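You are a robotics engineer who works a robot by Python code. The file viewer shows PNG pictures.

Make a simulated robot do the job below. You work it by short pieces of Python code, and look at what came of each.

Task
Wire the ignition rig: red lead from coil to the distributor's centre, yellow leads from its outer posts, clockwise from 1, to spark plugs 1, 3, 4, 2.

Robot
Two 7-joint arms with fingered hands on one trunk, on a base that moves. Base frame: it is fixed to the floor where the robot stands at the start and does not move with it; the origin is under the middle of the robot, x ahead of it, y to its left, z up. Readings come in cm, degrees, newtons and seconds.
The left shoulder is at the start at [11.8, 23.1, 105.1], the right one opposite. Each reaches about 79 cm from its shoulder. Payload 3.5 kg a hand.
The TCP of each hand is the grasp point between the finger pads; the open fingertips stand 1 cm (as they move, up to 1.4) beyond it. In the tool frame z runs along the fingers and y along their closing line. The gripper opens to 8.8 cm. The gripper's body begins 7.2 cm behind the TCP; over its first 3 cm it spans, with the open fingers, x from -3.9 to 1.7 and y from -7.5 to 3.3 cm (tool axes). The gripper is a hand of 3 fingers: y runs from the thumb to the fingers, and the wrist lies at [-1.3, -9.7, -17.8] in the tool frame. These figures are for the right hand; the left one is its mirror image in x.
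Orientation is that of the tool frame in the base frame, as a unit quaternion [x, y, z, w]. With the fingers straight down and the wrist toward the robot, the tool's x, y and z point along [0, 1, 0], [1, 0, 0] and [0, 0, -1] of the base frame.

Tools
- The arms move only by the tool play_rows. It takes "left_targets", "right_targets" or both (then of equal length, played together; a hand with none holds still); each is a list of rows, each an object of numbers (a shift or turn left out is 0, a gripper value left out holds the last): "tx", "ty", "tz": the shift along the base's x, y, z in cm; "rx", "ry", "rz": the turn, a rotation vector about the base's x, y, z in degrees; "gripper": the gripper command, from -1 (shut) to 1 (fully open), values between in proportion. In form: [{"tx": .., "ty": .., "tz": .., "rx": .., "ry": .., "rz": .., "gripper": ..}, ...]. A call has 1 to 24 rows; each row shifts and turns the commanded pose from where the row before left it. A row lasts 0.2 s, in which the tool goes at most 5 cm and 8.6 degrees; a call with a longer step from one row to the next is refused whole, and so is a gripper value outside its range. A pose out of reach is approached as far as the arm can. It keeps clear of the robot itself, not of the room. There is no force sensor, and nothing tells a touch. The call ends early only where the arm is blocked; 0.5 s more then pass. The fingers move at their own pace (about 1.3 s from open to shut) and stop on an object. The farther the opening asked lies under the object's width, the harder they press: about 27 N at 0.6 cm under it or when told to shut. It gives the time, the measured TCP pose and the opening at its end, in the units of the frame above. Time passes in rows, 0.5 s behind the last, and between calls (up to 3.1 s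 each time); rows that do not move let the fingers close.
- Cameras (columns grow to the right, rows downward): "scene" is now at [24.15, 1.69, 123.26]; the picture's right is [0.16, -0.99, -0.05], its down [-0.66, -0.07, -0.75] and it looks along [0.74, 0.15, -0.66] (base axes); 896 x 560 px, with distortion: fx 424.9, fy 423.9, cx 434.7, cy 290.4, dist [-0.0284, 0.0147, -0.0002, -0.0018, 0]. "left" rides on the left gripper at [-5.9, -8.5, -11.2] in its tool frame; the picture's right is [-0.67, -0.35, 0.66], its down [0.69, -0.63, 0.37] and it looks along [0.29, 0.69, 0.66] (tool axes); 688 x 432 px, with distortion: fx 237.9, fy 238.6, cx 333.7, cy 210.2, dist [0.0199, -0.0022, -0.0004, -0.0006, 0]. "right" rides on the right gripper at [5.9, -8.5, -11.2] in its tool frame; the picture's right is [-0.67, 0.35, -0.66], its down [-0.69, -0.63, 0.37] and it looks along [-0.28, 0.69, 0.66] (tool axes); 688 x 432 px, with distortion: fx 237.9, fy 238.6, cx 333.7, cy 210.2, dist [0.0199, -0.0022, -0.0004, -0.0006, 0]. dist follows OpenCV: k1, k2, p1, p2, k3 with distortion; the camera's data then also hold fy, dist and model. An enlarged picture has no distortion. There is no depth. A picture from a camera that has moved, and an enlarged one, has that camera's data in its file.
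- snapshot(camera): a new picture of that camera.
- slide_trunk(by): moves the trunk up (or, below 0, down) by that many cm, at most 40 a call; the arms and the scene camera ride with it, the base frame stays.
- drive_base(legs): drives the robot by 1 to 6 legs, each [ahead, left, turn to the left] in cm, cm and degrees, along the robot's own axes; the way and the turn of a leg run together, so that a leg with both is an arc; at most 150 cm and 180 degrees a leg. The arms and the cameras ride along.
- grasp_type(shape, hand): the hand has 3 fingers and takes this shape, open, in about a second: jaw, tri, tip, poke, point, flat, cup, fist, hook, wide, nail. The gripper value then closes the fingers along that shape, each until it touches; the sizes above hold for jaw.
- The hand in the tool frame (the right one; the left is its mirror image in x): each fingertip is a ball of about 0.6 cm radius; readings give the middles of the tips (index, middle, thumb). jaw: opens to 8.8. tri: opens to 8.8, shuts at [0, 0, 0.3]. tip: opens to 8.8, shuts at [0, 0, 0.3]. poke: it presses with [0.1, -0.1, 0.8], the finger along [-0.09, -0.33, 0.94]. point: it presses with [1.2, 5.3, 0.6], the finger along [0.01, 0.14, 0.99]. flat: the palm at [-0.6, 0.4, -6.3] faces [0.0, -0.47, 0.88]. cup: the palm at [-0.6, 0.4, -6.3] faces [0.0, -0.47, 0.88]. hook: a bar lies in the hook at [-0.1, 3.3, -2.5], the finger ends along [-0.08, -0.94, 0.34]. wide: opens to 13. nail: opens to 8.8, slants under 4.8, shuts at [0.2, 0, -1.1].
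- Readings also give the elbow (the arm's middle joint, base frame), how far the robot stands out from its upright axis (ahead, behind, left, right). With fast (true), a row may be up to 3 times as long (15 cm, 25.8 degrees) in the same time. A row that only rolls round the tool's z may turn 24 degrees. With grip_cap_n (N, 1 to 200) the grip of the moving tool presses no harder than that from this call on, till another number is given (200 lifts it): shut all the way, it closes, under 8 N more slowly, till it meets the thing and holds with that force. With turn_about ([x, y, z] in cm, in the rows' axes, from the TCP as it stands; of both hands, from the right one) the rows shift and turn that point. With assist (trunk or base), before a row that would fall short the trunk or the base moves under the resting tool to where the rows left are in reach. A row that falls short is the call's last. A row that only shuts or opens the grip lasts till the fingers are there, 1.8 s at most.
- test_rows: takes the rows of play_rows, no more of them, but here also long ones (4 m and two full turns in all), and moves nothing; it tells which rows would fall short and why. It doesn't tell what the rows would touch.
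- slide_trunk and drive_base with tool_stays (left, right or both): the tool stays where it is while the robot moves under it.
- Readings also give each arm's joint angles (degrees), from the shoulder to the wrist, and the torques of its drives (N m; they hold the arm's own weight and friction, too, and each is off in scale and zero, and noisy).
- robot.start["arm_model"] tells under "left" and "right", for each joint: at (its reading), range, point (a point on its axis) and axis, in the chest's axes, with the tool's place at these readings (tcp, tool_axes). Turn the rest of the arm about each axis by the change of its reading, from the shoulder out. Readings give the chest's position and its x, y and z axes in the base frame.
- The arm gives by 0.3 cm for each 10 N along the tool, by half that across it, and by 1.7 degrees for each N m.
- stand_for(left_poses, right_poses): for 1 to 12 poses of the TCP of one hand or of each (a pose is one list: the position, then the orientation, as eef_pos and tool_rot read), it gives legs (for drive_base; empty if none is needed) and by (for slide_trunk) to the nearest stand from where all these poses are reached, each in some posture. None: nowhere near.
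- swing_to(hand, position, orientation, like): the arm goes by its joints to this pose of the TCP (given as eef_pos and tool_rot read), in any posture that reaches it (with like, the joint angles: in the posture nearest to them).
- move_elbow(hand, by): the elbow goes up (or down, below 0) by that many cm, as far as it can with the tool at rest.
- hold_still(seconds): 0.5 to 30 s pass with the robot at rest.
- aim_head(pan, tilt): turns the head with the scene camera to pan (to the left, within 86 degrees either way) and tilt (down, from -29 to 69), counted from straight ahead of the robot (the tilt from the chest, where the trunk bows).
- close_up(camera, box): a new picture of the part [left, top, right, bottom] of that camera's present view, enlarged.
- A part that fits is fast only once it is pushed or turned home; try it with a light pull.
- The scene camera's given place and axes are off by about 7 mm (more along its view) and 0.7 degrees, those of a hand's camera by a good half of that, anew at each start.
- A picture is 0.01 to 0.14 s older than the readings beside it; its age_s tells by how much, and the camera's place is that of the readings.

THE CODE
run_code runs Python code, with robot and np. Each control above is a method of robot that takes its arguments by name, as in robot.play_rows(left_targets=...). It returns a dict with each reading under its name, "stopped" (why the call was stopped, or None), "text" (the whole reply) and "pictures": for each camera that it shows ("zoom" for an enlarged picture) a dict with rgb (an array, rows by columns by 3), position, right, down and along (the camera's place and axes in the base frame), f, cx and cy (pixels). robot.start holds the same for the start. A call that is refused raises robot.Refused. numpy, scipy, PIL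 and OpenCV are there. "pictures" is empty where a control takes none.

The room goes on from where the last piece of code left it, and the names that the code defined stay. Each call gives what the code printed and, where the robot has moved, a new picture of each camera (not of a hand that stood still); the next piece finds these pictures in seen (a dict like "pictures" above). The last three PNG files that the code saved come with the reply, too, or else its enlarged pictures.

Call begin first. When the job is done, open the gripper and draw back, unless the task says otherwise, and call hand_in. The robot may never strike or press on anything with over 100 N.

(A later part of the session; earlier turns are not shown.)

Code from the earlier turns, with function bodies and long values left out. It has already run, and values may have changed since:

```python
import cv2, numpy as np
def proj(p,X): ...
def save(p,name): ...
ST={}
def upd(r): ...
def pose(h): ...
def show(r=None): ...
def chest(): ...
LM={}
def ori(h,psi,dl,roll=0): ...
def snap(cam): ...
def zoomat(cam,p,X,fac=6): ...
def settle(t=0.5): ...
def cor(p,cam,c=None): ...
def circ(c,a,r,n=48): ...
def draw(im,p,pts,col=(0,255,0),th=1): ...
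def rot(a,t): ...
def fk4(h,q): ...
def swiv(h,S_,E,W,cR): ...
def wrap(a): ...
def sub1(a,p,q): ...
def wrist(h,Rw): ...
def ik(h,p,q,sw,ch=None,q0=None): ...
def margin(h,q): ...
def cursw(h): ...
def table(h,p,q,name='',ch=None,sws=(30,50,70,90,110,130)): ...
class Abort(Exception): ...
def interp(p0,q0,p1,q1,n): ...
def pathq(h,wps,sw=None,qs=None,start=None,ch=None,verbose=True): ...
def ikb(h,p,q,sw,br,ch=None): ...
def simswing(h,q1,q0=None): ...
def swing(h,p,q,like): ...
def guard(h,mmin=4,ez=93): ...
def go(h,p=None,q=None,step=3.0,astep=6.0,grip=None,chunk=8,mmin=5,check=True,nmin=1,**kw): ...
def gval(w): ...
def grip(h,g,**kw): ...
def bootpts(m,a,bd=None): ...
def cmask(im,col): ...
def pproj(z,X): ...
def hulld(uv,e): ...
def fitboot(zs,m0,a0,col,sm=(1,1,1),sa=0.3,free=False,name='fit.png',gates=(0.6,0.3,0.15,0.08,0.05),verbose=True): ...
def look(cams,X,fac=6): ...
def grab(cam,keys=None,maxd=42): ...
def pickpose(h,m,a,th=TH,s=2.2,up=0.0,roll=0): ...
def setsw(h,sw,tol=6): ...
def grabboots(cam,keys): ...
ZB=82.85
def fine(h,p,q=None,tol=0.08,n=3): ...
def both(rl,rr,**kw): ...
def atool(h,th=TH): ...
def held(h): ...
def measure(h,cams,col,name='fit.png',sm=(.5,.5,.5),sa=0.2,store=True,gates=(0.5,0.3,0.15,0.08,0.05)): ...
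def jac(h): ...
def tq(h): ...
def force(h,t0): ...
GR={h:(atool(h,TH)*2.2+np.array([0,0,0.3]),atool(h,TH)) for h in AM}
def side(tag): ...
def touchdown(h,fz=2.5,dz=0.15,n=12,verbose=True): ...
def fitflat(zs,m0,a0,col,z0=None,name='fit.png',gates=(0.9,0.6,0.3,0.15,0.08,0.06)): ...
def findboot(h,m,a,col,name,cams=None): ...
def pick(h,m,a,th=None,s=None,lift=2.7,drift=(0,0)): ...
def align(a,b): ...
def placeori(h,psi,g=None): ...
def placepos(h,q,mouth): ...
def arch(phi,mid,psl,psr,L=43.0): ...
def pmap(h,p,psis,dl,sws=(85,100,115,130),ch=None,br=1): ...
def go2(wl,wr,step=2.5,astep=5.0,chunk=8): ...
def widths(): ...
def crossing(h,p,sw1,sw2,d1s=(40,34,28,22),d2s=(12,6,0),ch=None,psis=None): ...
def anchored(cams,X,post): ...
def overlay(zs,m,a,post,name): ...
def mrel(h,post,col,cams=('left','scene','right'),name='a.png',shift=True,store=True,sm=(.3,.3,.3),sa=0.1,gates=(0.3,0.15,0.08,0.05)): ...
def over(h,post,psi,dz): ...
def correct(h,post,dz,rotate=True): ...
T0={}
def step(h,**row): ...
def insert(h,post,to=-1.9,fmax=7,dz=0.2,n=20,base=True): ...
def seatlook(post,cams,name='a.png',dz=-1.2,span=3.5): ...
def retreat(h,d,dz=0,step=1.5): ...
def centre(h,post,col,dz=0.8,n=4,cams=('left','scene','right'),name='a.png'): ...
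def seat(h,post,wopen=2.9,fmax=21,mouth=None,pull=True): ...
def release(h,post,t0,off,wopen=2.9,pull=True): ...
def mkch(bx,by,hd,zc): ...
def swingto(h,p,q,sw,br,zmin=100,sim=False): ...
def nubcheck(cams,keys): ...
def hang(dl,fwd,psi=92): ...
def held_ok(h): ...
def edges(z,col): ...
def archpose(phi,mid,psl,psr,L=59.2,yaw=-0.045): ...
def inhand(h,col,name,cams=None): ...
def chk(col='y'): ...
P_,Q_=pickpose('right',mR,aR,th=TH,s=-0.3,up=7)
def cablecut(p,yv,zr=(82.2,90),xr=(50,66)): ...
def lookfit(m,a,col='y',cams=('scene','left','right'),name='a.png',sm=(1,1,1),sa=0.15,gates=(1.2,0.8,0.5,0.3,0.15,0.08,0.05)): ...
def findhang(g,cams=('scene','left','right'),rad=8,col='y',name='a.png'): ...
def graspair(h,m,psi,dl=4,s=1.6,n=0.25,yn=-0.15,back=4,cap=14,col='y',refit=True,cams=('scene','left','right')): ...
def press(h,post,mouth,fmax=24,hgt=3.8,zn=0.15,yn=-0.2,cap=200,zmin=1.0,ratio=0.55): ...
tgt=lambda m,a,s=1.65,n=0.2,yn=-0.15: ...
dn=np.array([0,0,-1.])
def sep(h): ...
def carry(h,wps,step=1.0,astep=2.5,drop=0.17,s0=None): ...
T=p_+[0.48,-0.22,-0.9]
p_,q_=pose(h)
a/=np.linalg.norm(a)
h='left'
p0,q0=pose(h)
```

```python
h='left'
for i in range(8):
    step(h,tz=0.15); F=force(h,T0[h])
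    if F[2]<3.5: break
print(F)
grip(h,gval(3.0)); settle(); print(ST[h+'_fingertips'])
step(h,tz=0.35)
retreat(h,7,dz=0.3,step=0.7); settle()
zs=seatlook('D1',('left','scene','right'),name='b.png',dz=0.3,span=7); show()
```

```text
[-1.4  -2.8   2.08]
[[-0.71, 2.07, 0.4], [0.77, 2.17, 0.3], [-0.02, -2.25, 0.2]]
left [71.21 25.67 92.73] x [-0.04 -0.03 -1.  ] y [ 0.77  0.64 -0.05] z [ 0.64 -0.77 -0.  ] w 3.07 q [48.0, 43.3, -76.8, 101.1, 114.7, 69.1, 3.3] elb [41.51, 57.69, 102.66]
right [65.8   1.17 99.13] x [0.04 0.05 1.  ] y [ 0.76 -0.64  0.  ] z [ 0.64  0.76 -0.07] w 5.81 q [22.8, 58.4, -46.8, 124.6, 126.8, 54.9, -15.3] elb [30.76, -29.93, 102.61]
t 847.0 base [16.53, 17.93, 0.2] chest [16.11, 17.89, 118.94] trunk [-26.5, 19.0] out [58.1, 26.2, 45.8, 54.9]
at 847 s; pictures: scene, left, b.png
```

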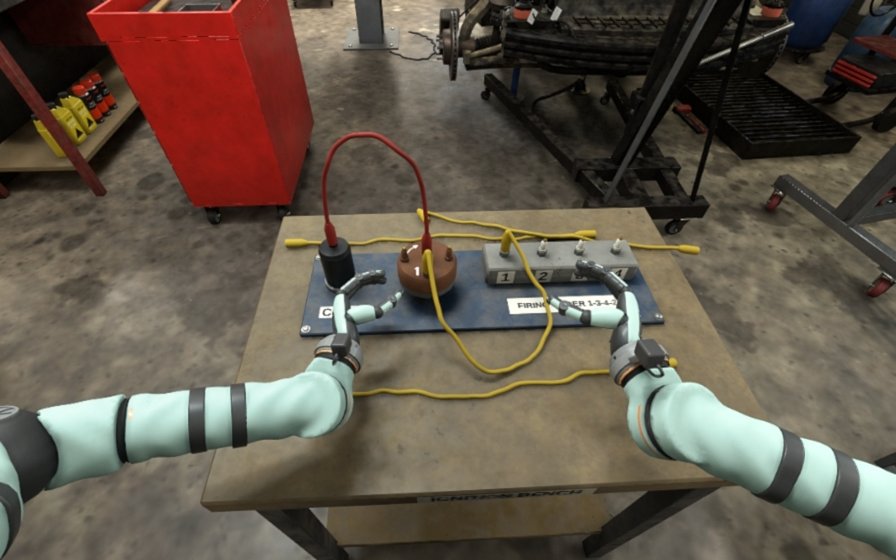

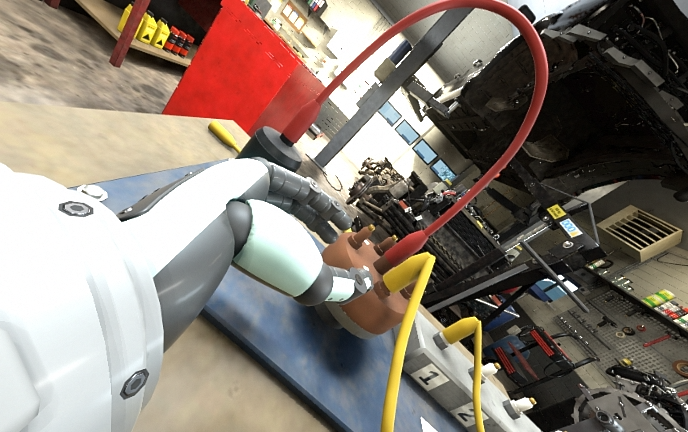

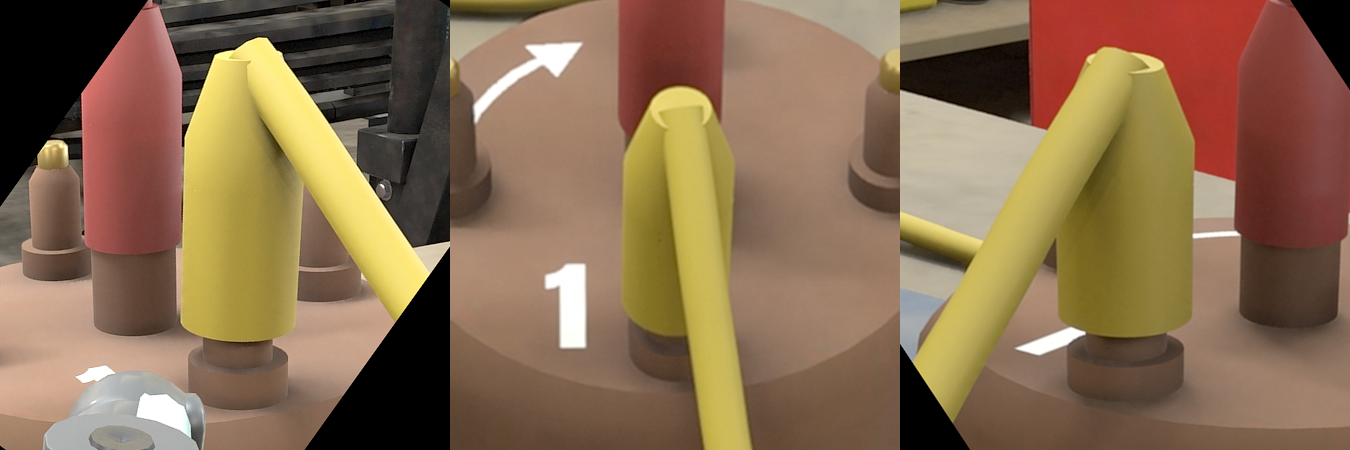

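```python
retreat('left',4,dz=2.5)
h='right'; grip(h,gval(2.9))
q=ori(h,50,4); z=q.apply([0,0,1]); T=np.r_[LM['D1'][:2],LM['D1'][2]-1.4+3.8]-q.apply([0,-0.15,0.22])
c=pathq(h,[(T-6*z+[0,0,3],q),(T-3*z,q),(T,q)])
go(h,T-6*z+[0,0,3],q,step=2); go(h,T-3*z,q,step=1); settle()
m,a=lookfit(LM['D1']+[0,0,-1.4],dn,'y',('right',),'a.png',sm=(.2,.2,.2),sa=0.01,gates=(0.4,0.3,0.15,0.08,0.05)); print(m-LM['D1'])
nubcheck(['right'],['DR','DB','DL'])
go(h,T,q,step=0.6); print(fine(h,T,q,n=2))
zs=seatlook('D1',('left','scene','right'),name='b.png',dz=1.0,span=8); show()
```

```text
right [71.82 15.11 98.5 ] sw 74 [ 52  39 -70 106 126  74 -18] minmargin 22 ez 103 jump 7
   right [73.75 17.41 95.29] sw 74 [ 53  33 -73  95 123  71 -12] minmargin 22 ez 102 jump 7
   right [75.67 19.7  95.08] sw 74 [ 56  28 -74  88 124  69 -10] minmargin 22 ez 102 jump 7
mouth [75.8  19.91 91.35] axis [0.009, 0.012, -1.0] n [92] 
[ 0.11 -0.05 -1.31]
right DL offset (base axes) [ 0.02 -0.08  0.06] 1.59
[ 0.21  0.01 -0.07]
left [68.66 28.67 95.37] x [-0.04 -0.03 -1.  ] y [ 0.77  0.64 -0.05] z [ 0.64 -0.77 -0.  ] w 3.07 q [46.0, 51.6, -75.6, 112.0, 115.6, 71.1, 0.5] elb [39.31, 61.1, 104.62]
right [75.88 19.71 95.01] x [0.04 0.05 1.  ] y [ 0.76 -0.64  0.  ] z [ 0.64  0.76 -0.07] w 2.85 q [43.2, 21.5, -55.8, 87.9, 121.8, 57.0, -21.0] elb [41.42, -12.0, 97.02]
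t 857.6 base [16.53, 17.93, 0.2] chest [16.29, 18.0, 118.95] trunk [-26.5, 19.0] out [62.6, 26.2, 49.4, 37.0]
at 858 s; pictures: scene, right, left, a.png, b.png
```

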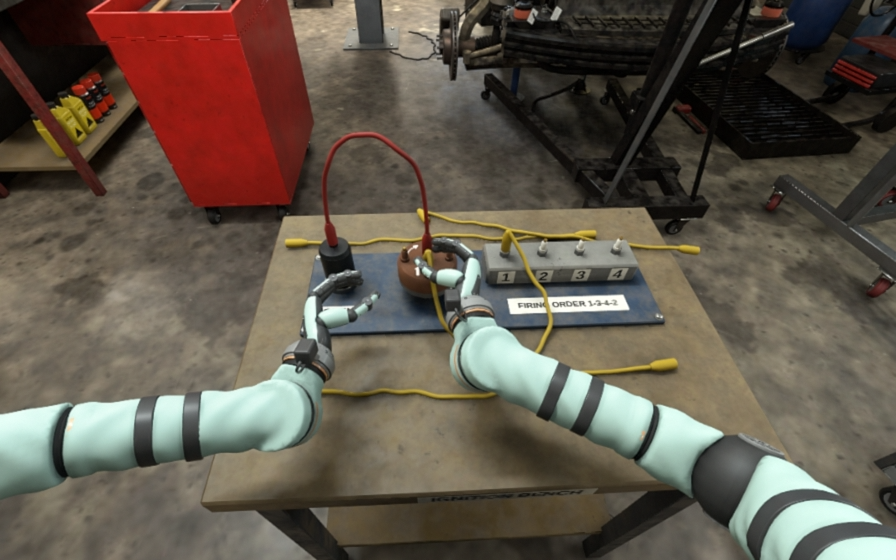

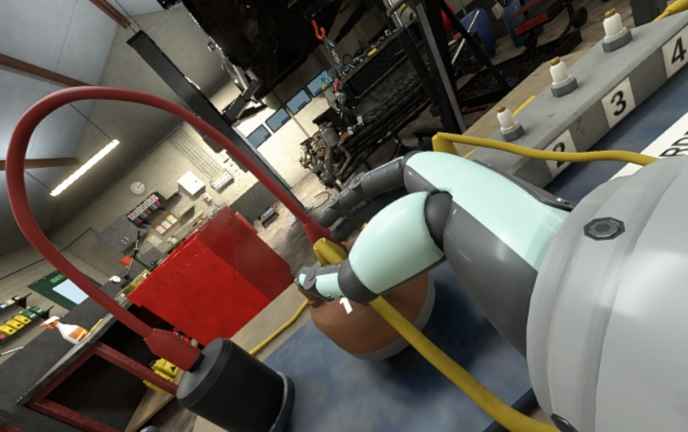

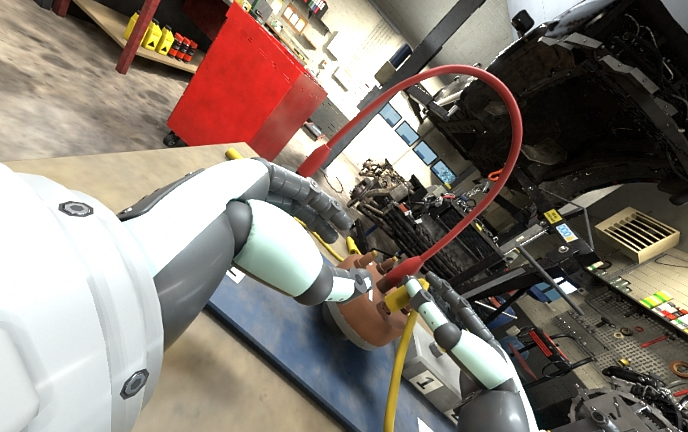

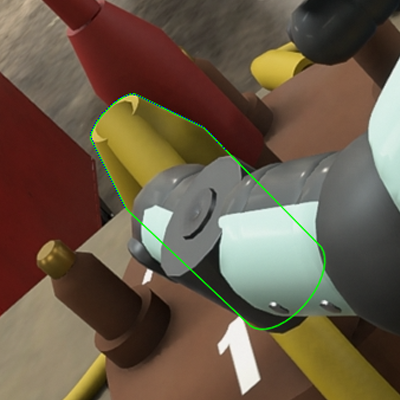

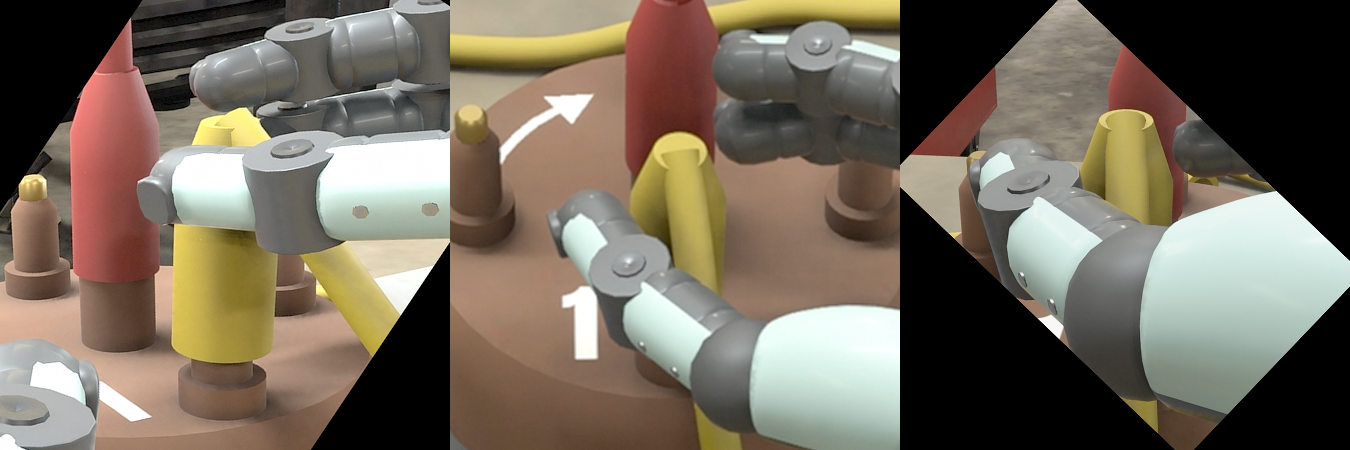

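```python
t0,off=press('right','D1',-1.35,zn=0.22,yn=-0.15,fmax=21)
zs=seatlook('D1',('left','scene','right'),name='b.png',dz=0.3,span=7)
```

```text
fine [-0.05 -0.02 -0.  ]
0.62 [[0.83, 0.63, 0.21], [-0.69, 1.25, 0.29], [0.0, -0.9, 0.25]] [-1.05 -0.14  3.22]
   [-0.07 -0.09  2.47] [-0.55 -3.42  9.4 ] side y,z 1.8 -3.0 0.46
   [ 0.01 -0.16  2.46] [-0.5  -3.64 12.35] side y,z 2.0 -3.1 0.49
   [ 0.   -0.13  2.41] [-1.73 -5.17 15.38] side y,z 2.0 -5.1 0.49
   [-0.03 -0.05  2.22] [-1.86 -5.29 18.39] side y,z 2.0 -5.2 0.49
   [-0.1  -0.01  2.14] [-2.97 -5.55 16.83] side y,z 1.3 -6.2 0.49
   [-0.07 -0.14  1.93] [-3.82 -5.   18.52] side y,z 0.3 -6.3 0.49
   [-0.08 -0.09  1.89] [-4.45 -5.86 23.11] side y,z 0.4 -7.3 0.49
at 866 s; pictures: scene, right, b.png
```

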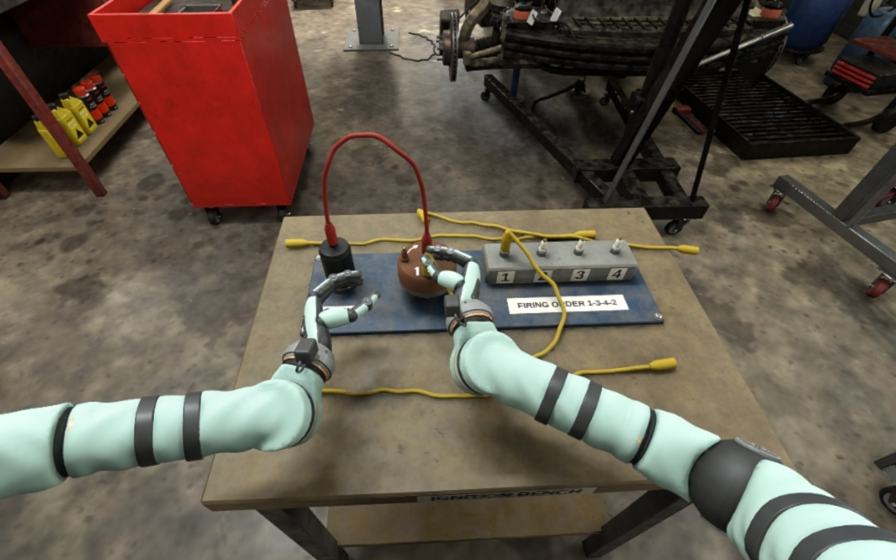

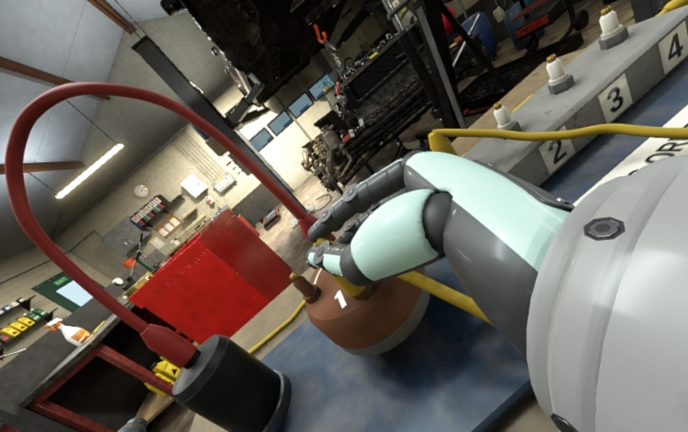

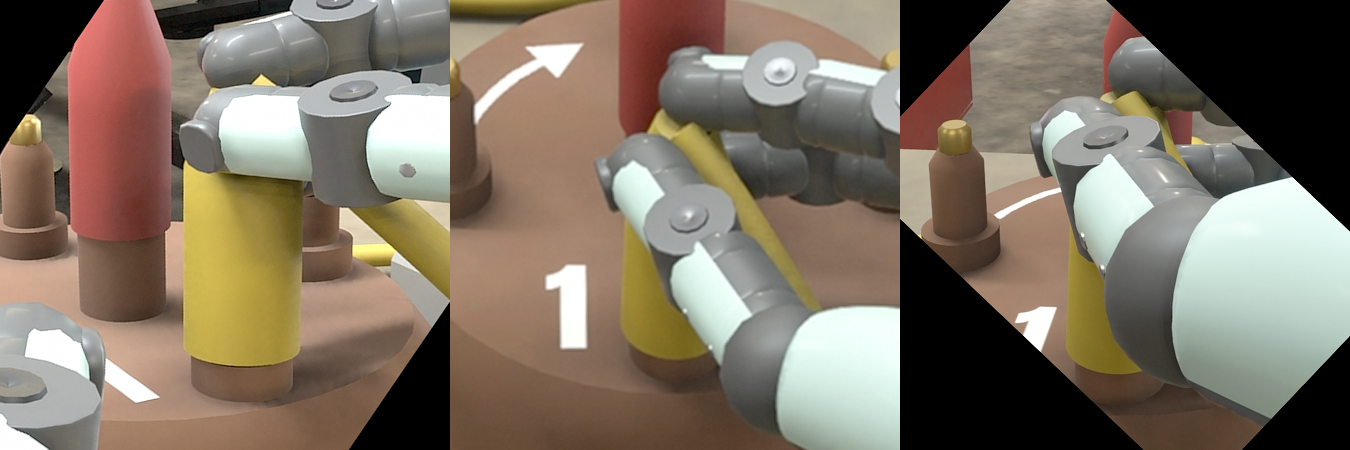

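```python
release('right','D1',t0,off)
step('right',tz=0.8); retreat('right',5,dz=1.5,step=0.8); go('right',(68,8,102),step=2); settle()
zs=seatlook('D1',('left','scene','right'),name='b.png',dz=0.3,span=7)
zs=seatlook('P1',('left','scene','right'),name='a.png',dz=0.3,span=7); show()
```

```text
pull [ 0.02 -0.08  2.24] [ 2.41  1.3  -5.16]
left [68.59 28.74 95.37] x [-0.05 -0.03 -1.  ] y [ 0.77  0.64 -0.06] z [ 0.64 -0.77 -0.  ] w 3.07 q [46.0, 51.6, -75.6, 112.1, 115.7, 71.2, 0.4] elb [39.16, 61.16, 104.2]
right [ 67.74   8.15 102.01] x [0.04 0.05 1.  ] y [ 0.76 -0.64 -0.  ] z [ 0.64  0.76 -0.07] w 3.02 q [33.4, 47.4, -50.7, 123.7, 131.4, 66.3, -30.9] elb [36.25, -25.03, 100.38]
t 874.9 base [16.53, 17.93, 0.2] chest [16.21, 17.89, 119.0] trunk [-26.5, 19.0] out [55.5, 26.2, 49.4, 50.1]
at 875 s; pictures: scene, right, b.png, a.png
```

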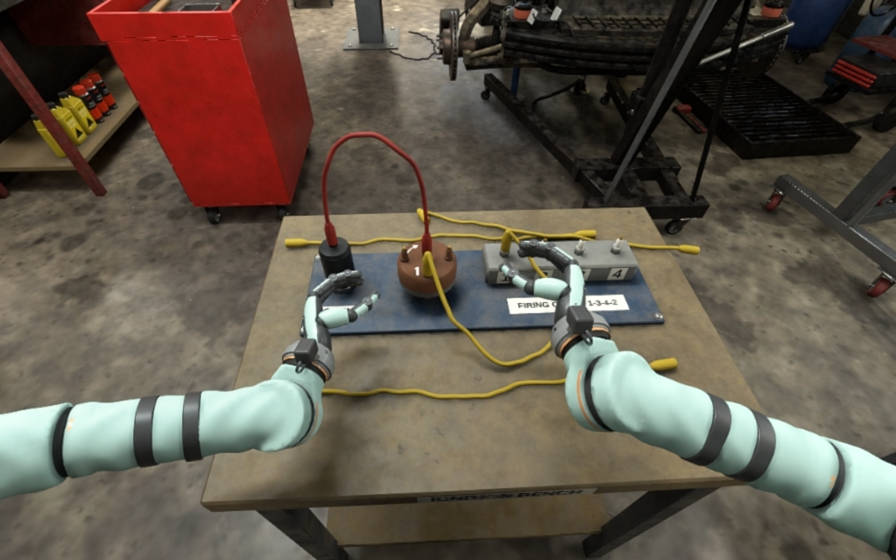

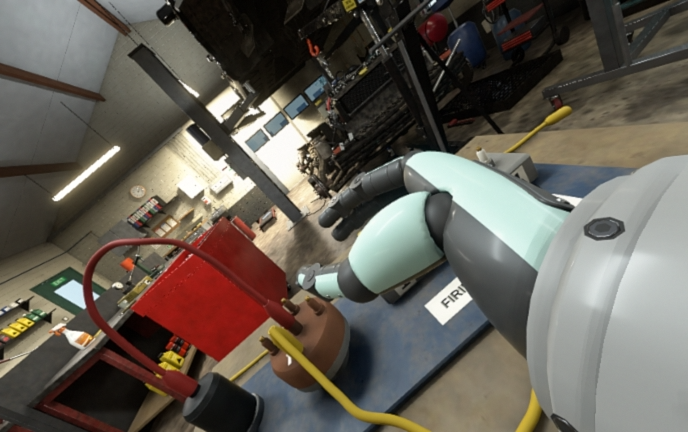

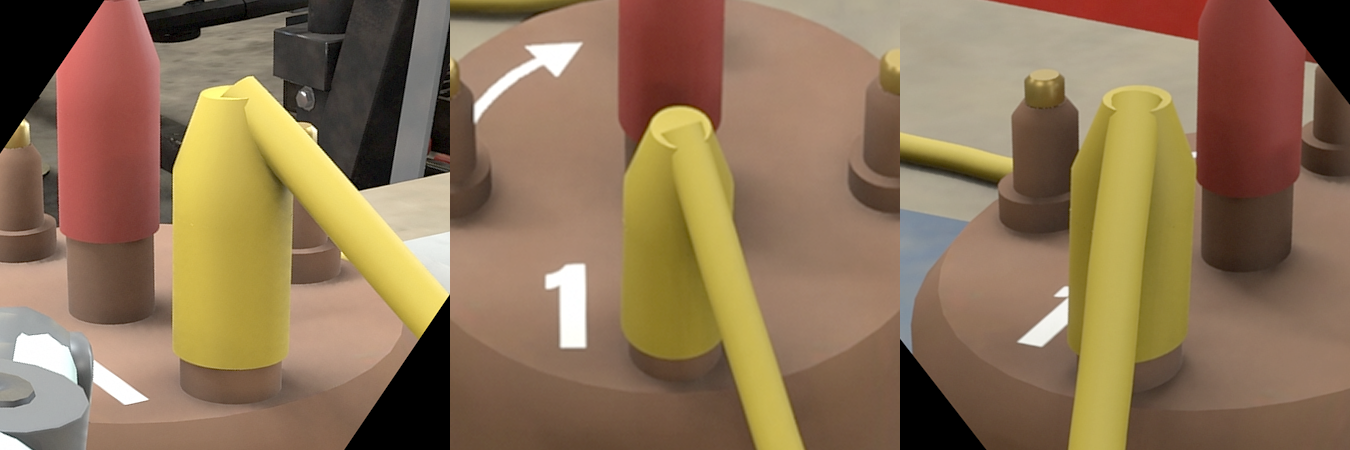

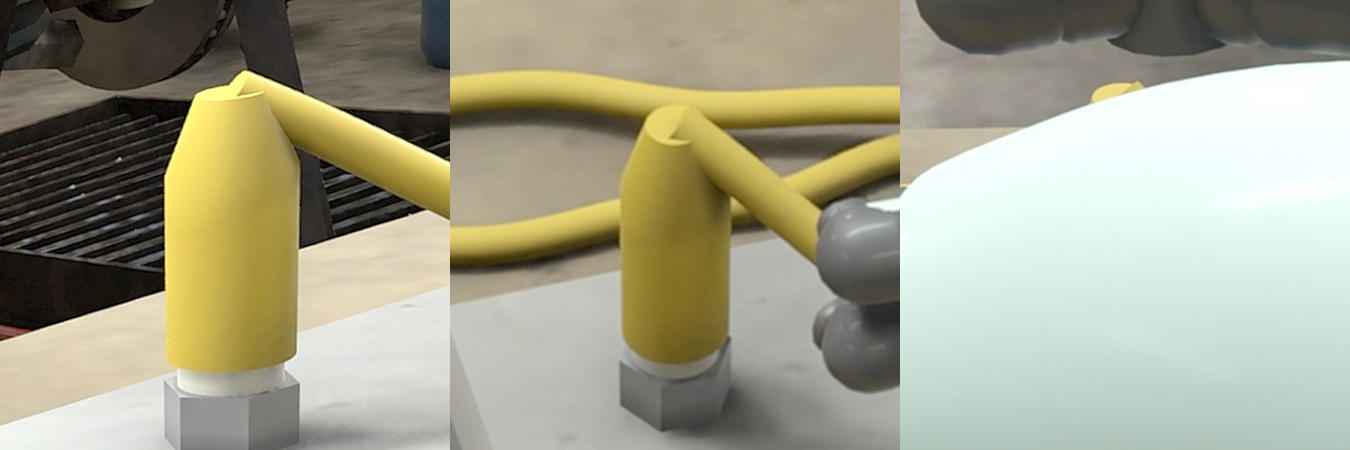

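```python
go('left',(62,38,102),ori('left',-55,8),step=2.5)
go('right',(63,-4,106),ori('right',55,6),step=2.5)
S_=cor(snap('scene'),'scene')
mA=np.array([59.5,43,ZB]); aA=np.array([-0.03,1,0])
P_,Q_=pickpose('left',mA,aA,th=84,s=-0.3,up=20)
swingto('left',P_,Q_,88,-1,sim=True)
swingto('right',np.array([58,4,106.]),ori('right',90,85),88,-1,sim=True)
show()
```

```text
Traceback (most recent call last):
  File "code137", line 2, in <module>
    go('right',(63,-4,106),ori('right',55,6),step=2.5)
    ~~^^^^^^^^^^^^^^^^^^^^^^^^^^^^^^^^^^^^^^^^^^^^^^^^
  File "code23", line 13, in go
    if c['m']<mmin or c['ez']<93 or c['jump']>40: raise Abort(f'precheck {h} m {c["m"]:.0f} ez {c["ez"]:.0f} jump {c["jump"]:.0f} q {c["q"]}')
                                                  ^^^^^^^^^^^^^^^^^^^^^^^^^^^^^^^^^^^^^^^^^^^^^^^^^^^^^^^^^^^^^^^^^^^^^^^^^^^^^^^^^^^^^^^^^^^^
Abort: precheck right m -6 ez 101 jump 11 q [  3.55  57.26 -11.65 134.24 170.04  37.17 -47.91]
at 877 s; pictures: scene, left
```

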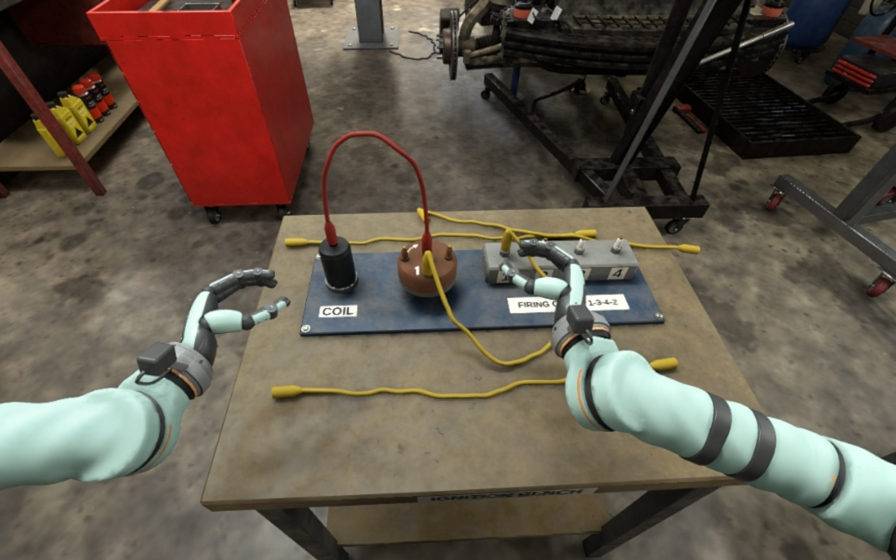

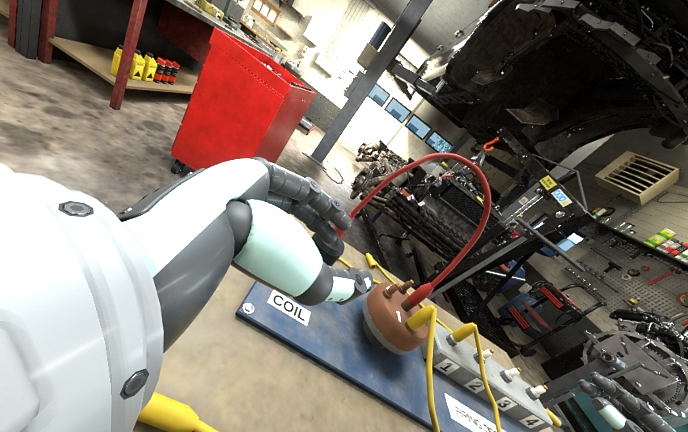

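```python
r=upd(robot.drive_base(legs=[[-6,0,0]])); print(r['stopped'])
S_=cor(snap('scene'),'scene')
mA=np.array([59.5,43,ZB]); aA=np.array([-0.03,1,0])
P_,Q_=pickpose('left',mA,aA,th=84,s=-0.3,up=20)
swingto('left',P_,Q_,88,-1,sim=True)
swingto('right',np.array([58,4,106.]),ori('right',90,85),88,-1,sim=True)
show()
```

```text
None
swing left [ 67.  74. -54. 121.  85. -97.  93.] tcp box [48.67 26.34 98.71] [ 59.49  43.31 105.08]
swing right [ 79.  64. -60. 123.  90. -98. 109.] tcp box [ 46.03   3.99 102.14] [ 61.61  21.3  113.01]
left [ 56.11  38.02 101.85] x [-0.08  0.11 -0.99] y [ 0.82  0.57 -0.  ] z [ 0.57 -0.81 -0.14] w 3.06 q [46.2, 83.1, -76.0, 135.0, 122.2, 61.1, 4.9] elb [26.08, 69.94, 116.38]
right [ 61.75   8.22 101.96] x [0.05 0.05 1.  ] y [ 0.77 -0.64  0.  ] z [ 0.64  0.76 -0.07] w 3.02 q [33.5, 47.4, -50.7, 123.8, 131.5, 66.4, -31.0] elb [30.22, -25.37, 100.2]
t 878.1 base [9.95, 17.85, 0.4] chest [10.34, 17.89, 118.84] trunk [-26.4, 19.1] out [54.6, 24.2, 58.9, 50.1]
at 878 s; pictures: scene, right, left
```

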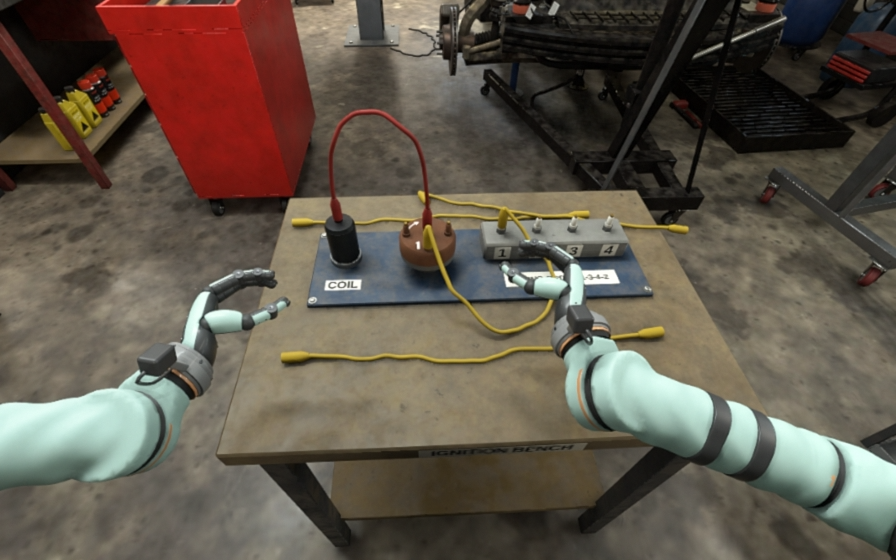

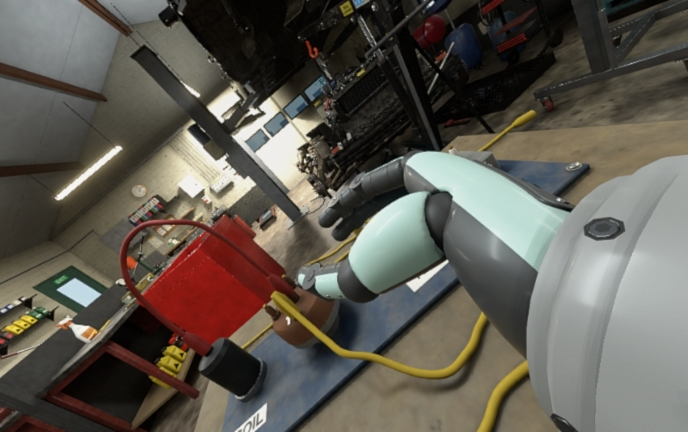

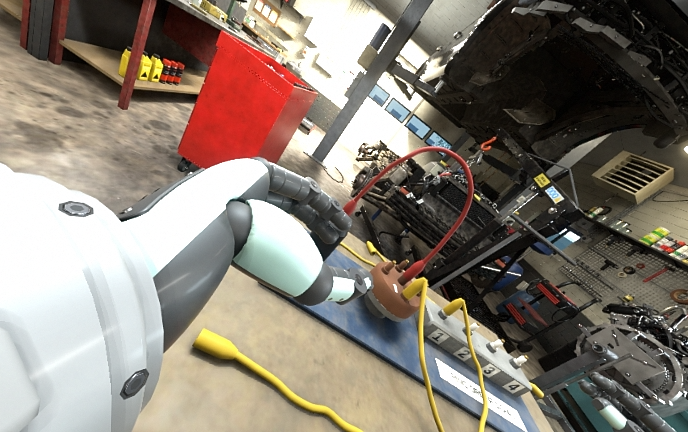

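```python
swingto('left',P_,Q_,88,-1,zmin=97)
swingto('right',np.array([58,4,106.]),ori('right',90,85),88,-1,zmin=98)
upd(robot.grasp_type(shape='jaw',hand='right')); grip('right',gval(5.5),grip_cap_n=200); grip('left',gval(3.3),grip_cap_n=200)
P_,Q_=pickpose('left',mA,aA,th=84,s=-0.3,up=7); go('left',P_,Q_); settle()
mA,aA=findboot('left',mA,aA,'y','a.png'); show()
```

```text
swing left [ 67.  74. -54. 121.  85. -97.  93.] tcp box [48.67 26.34 98.71] [ 59.49  43.31 105.08]
  -> [68.6, 74.3, -55.1, 121.3, 85.7, -96.8, 93.0]
swing right [ 79.  64. -60. 123.  90. -98. 109.] tcp box [ 46.02   3.99 102.17] [ 61.53  21.35 113.05]
  -> [80.0, 64.6, -61.0, 123.4, 89.8, -97.1, 109.1]
flat mouth [58.3  42.73 82.85] axis [-0.109, 0.994, 0.0] n [307] grow -0.009
left [59.6  43.3  90.16] x [-0.03  0.99  0.1 ] y [ 1.    0.03 -0.  ] z [-0.    0.1  -0.99] w 3.26 q [53.6, 66.2, -60.5, 116.1, 61.2, -85.2, 92.6] elb [33.15, 65.51, 112.45]
right [ 58.04   4.06 106.08] x [-0.    1.    0.08] y [ 1.  0. -0.] z [-0.    0.08 -1.  ] w 5.51 q [80.1, 64.6, -61.0, 123.4, 89.9, -97.1, 109.1] elb [38.94, -25.8, 121.95]
t 889.5 base [9.96, 17.85, 0.4] chest [10.16, 17.85, 118.91] trunk [-26.4, 19.1] out [54.8, 24.2, 53.9, 50.1]
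at 889 s; pictures: scene, right, left, a.png
```

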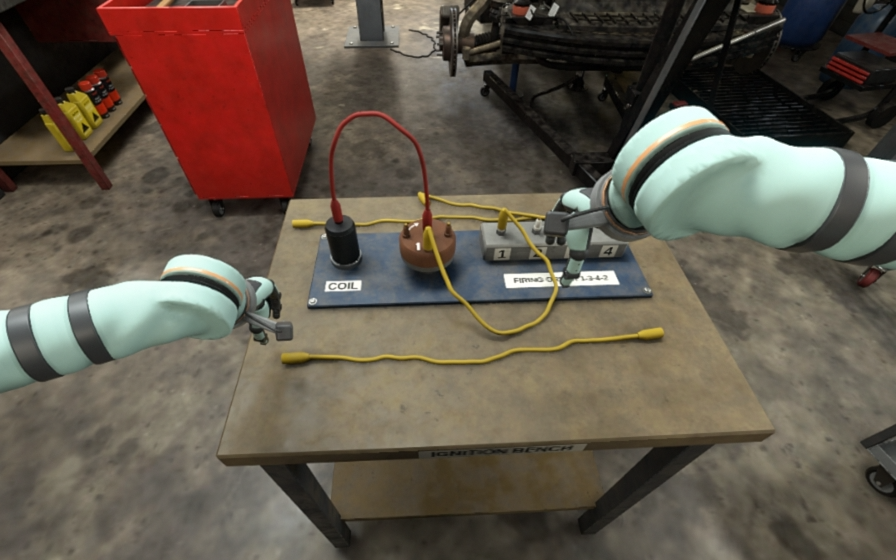

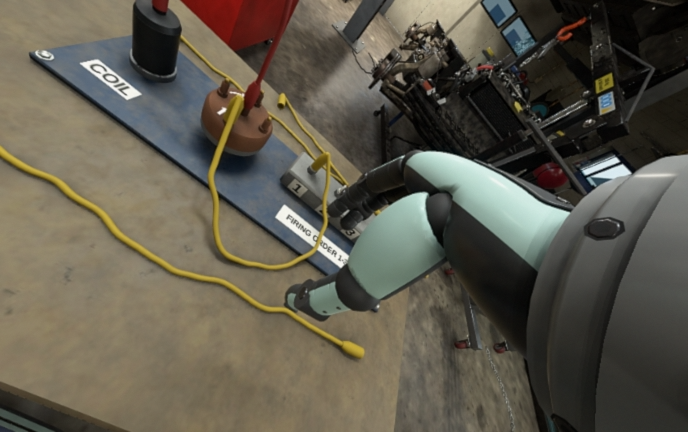

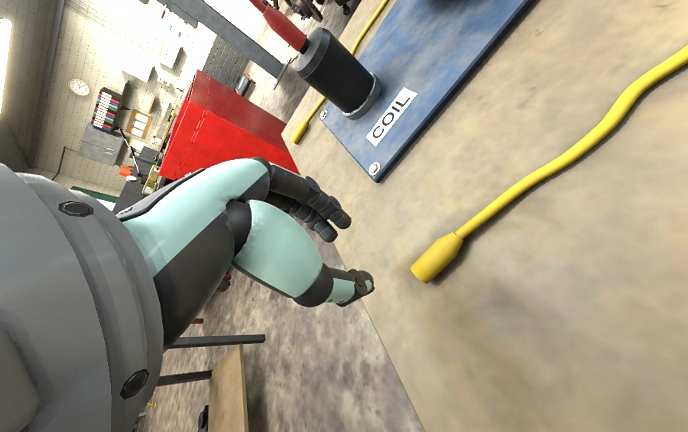

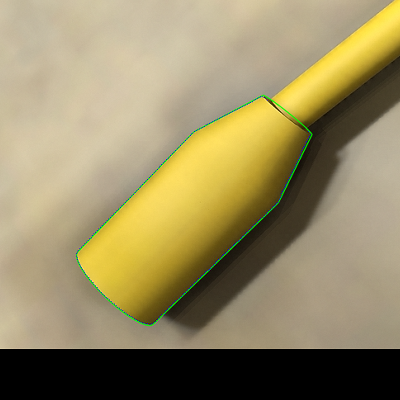

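```python
h='left'; CAP=14; TH=84; SG=1.6
pick(h,mA,aA,lift=2.7); print(sep(h)); inhand(h,'y',None)
p_,q_=pose(h); psA=np.degrees(np.arctan2(-aA[1],-aA[0]))
ok=carry(h,[(p_+[0,-0.8,1.0],ori(h,psA,75))],step=0.5,astep=2.5); settle()
inhand(h,'y','a.png'); S_=cor(snap('scene'),'scene'); z=zoomat('scene',S_,pose(h)[0]+[0,-6,0],4); save(z['rgb'],'b.png'); show()
```

```text
fine [-0.13 -0.01 -0.04]
down [58.58 41.08 83.13] [ 0.82 -0.85  3.43]
closed 1.29 [[-0.72, 1.11, 0.33], [0.67, 1.11, 0.28], [0.01, -1.36, 0.16]]
lifted 1.22 [[-0.81, 1.13, 0.29], [0.67, 1.11, 0.28], [0.01, -1.36, 0.16]]
2.48
left s 1.69 nearest [-0.01 -0.12  0.1 ] theta 85 ay -0.009 n [163] w 1.22
  at [58.5 40.3 86.4] sep 2.48 1.23
left s 1.8 nearest [-0.01 -0.11  0.19] theta 87 ay -0.018 n [159] w 1.23
left [58.33 40.26 86.65] x [-0.1   0.96 -0.26] y [0.99 0.11 0.01] z [ 0.03 -0.26 -0.97] w 1.23 q [41.5, 66.1, -55.0, 115.2, 50.9, -63.0, 96.6] elb [30.04, 66.27, 109.48]
right [ 58.04   4.07 106.08] x [-0.    1.    0.08] y [ 1.  0. -0.] z [-0.    0.08 -1.  ] w 5.51 q [80.1, 64.6, -61.0, 123.4, 89.9, -97.1, 109.1] elb [38.94, -25.8, 121.95]
t 906.1 base [9.96, 17.85, 0.4] chest [10.3, 17.89, 119.03] trunk [-26.4, 19.1] out [53.8, 24.2, 55.4, 50.1]
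at 906 s; pictures: scene, left, a.png, b.png
```

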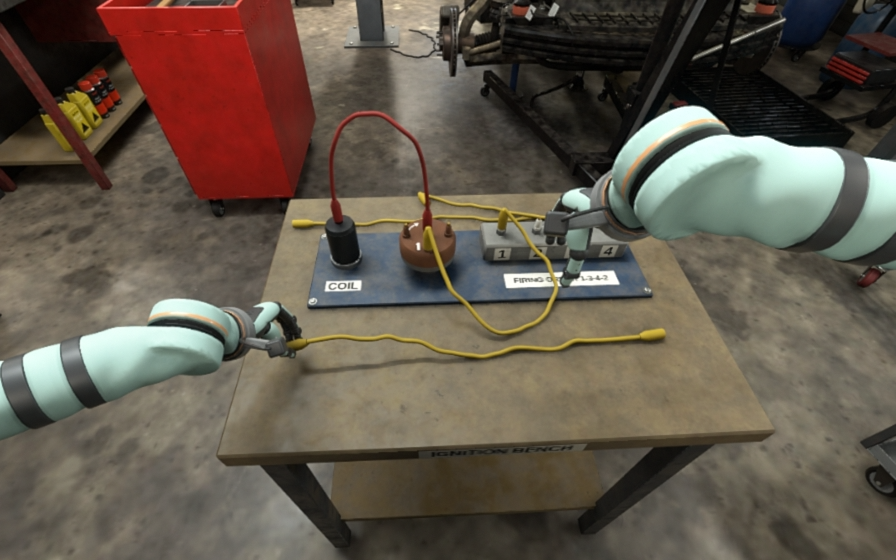

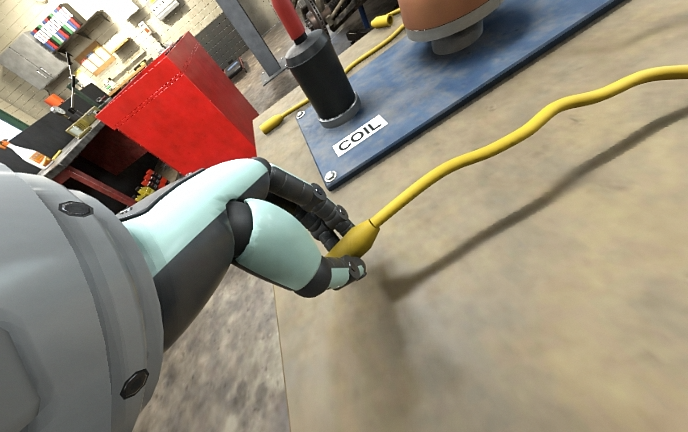

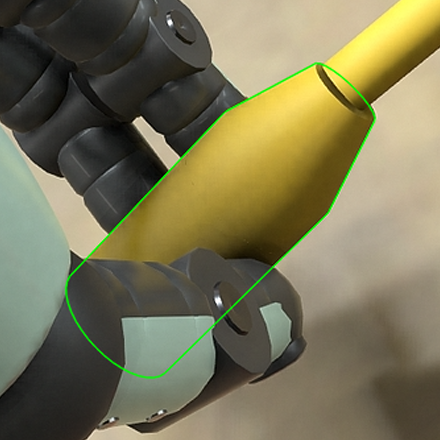

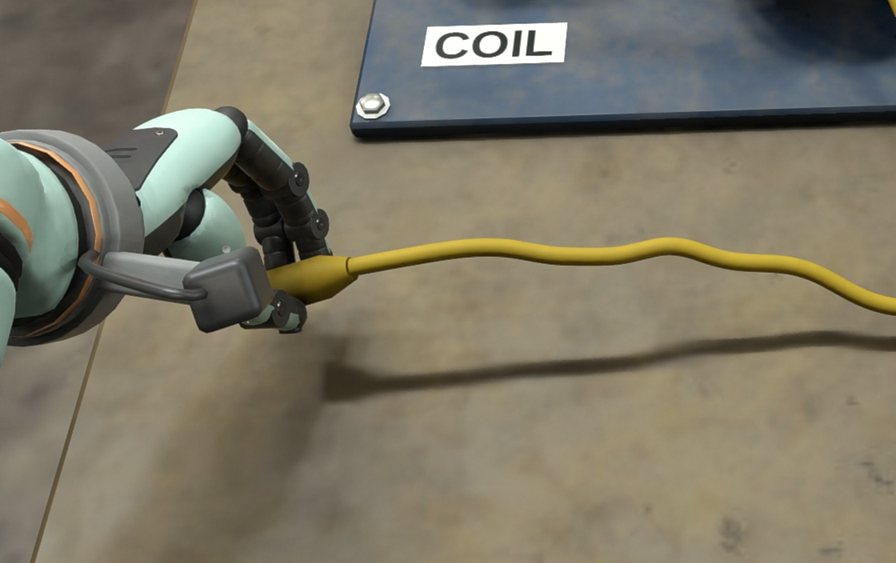

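```python
def trace_y(ps,ys,xr=(50,68),zr=(82.0,100),x0=None):
    ms=[cmask(p['rgb'],'y') for p in ps]; out=[]
    xs=np.arange(xr[0],xr[1],0.1); zs=np.arange(zr[0],zr[1],0.1); X,Z=np.meshgrid(xs,zs)
    from scipy.ndimage import label
    for yv in ys:
        P=np.stack([X.ravel(),np.full(X.size,yv),Z.ravel()],1); sc=np.zeros(X.size); vis=np.zeros(X.size)
        for p,m in zip(ps,ms):
            m=cv2.dilate(m,np.ones((3,3),np.uint8)); uv=proj(p,P); H,W=m.shape; w=(P-p['position'])@p['along']
            ok=(w>2)&(uv[:,0]>0)&(uv[:,0]<W-1)&(uv[:,1]>0)&(uv[:,1]<H-1); o=np.zeros(X.size); o[ok]=m[uv[ok,1].round().astype(int),uv[ok,0].round().astype(int)]>0
            sc+=o
        k=(sc>=max(2,sc.max())).reshape(X.shape); L,n=label(k); c=[(round(X[L==i].mean(),2),round(Z[L==i].mean(),2),int((L==i).sum()),round(np.ptp(Z[L==i]),1)) for i in range(1,n+1) if (L==i).sum()>4]
        print(yv,int(sc.max()),[tuple(float(v) for v in cc) for cc in c]); out.append((yv,c))
    return out
h='left'; p_,q_=pose(h)
ok=carry(h,[(p_+[0,-0.3,6],ori(h,psA,85))],step=0.7,astep=2); settle(1)
inhand(h,'y',None)
ps=[cor(snap(c),c) for c in('scene','left','right')]
_=trace_y(ps,np.arange(34,0,-3.))
```

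```text
at [58.3 40.  92.6] sep 2.48 1.22
left s 1.45 nearest [-0.05 -0.1   0.53] theta 83 ay 0.1 n [161] w 1.17
34.0 2 [(61.16, 89.41, 1503.0, 17.9)]
31.0 3 [(60.18, 89.66, 12.0, 0.6)]
28.0 3 [(60.12, 89.42, 315.0, 6.1)]
25.0 3 [(60.33, 88.96, 123.0, 2.3)]
22.0 3 [(60.63, 87.39, 177.0, 3.4)]
19.0 3 [(60.12, 85.93, 70.0, 1.3)]
16.0 2 [(61.95, 82.35, 59.0, 0.9), (59.82, 85.0, 226.0, 4.3), (53.95, 93.25, 6.0, 0.3)]
13.0 2 [(59.74, 84.14, 275.0, 4.5), (66.13, 86.32, 706.0, 6.2), (54.59, 91.42, 9.0, 0.4)]
10.0 2 [(60.02, 83.78, 264.0, 4.2), (63.55, 84.2, 301.0, 4.4), (57.48, 91.58, 163.0, 3.4)]
7.0 2 [(60.86, 83.7, 313.0, 4.2), (62.87, 83.96, 394.0, 4.8), (58.83, 89.83, 338.0, 5.9), (61.14, 87.28, 5.0, 0.2), (57.26, 93.36, 5.0, 0.3)]
4.0 2 [(60.75, 83.62, 337.0, 3.9), (64.12, 83.79, 355.0, 4.9)]
1.0 2 [(60.57, 83.21, 242.0, 3.4), (65.25, 86.67, 1060.0, 10.0)]
at 910 s; pictures: scene, left, 1832_zoom.png
```

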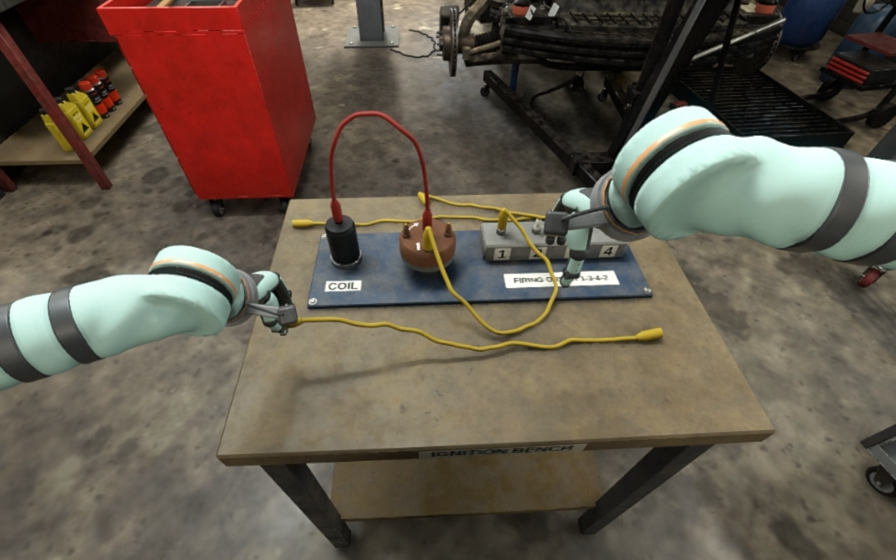

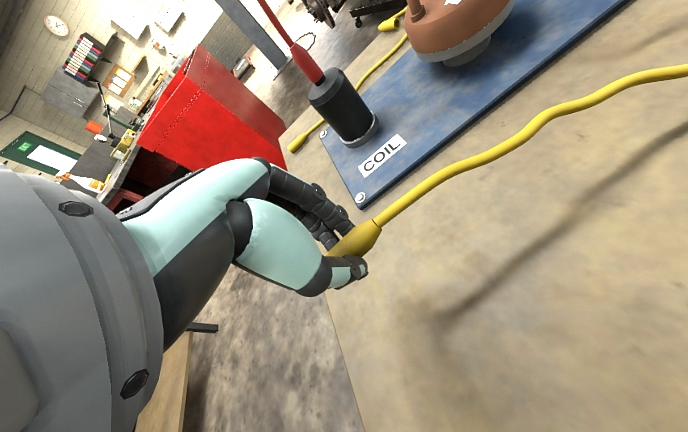

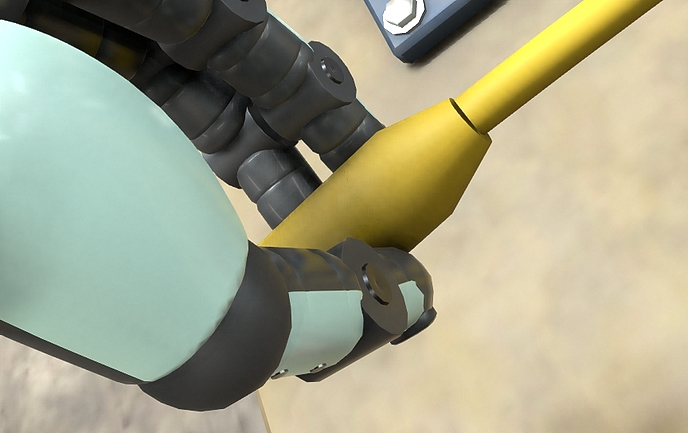

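```python
h='left'; p_,q_=pose(h)
ok=carry(h,[(p_+[0,-0.5,4],ori(h,psA,102))],step=0.7,astep=2.5)
grip('right',gval(4.2))
go('right',(59.8,16,92),ori('right',90,75),step=2.5); settle()
inhand(h,'y',None)
ps=[cor(snap(c),c) for c in('scene','left','right')]
_=trace_y(ps,np.arange(25,10,-3.)); show()
```

```text
at [58.5 39.8 96.7] sep 2.3 1.14
left s 1.64 nearest [-0.   -0.14  0.4 ] theta 87 ay 0.097 n [167] w 1.19
25.0 3 [(61.67, 87.36, 519.0, 9.9)]
22.0 3 [(61.43, 86.65, 418.0, 7.5)]
19.0 3 []
16.0 2 [(60.48, 84.4, 401.0, 5.3), (55.32, 91.4, 5.0, 0.2)]
13.0 1 []
left [58.58 39.6  96.59] x [-0.11  0.97  0.21] y [0.99 0.11 0.  ] z [-0.02  0.21 -0.98] w 1.19 q [65.9, 61.0, -62.3, 121.0, 78.3, -112.5, 110.3] elb [37.33, 62.35, 115.38]
right [59.68 15.83 91.87] x [0.   0.96 0.26] y [ 1. -0. -0.] z [ 0.    0.26 -0.96] w 4.13 q [66.8, 40.3, -68.3, 108.7, 59.6, -84.9, 115.6] elb [42.09, -17.76, 109.92]
t 915.6 base [9.96, 17.85, 0.4] chest [10.34, 17.89, 119.04] trunk [-26.4, 19.1] out [55.2, 24.2, 50.6, 41.5]
at 916 s; pictures: scene, right, left, 1842_zoom.png
```

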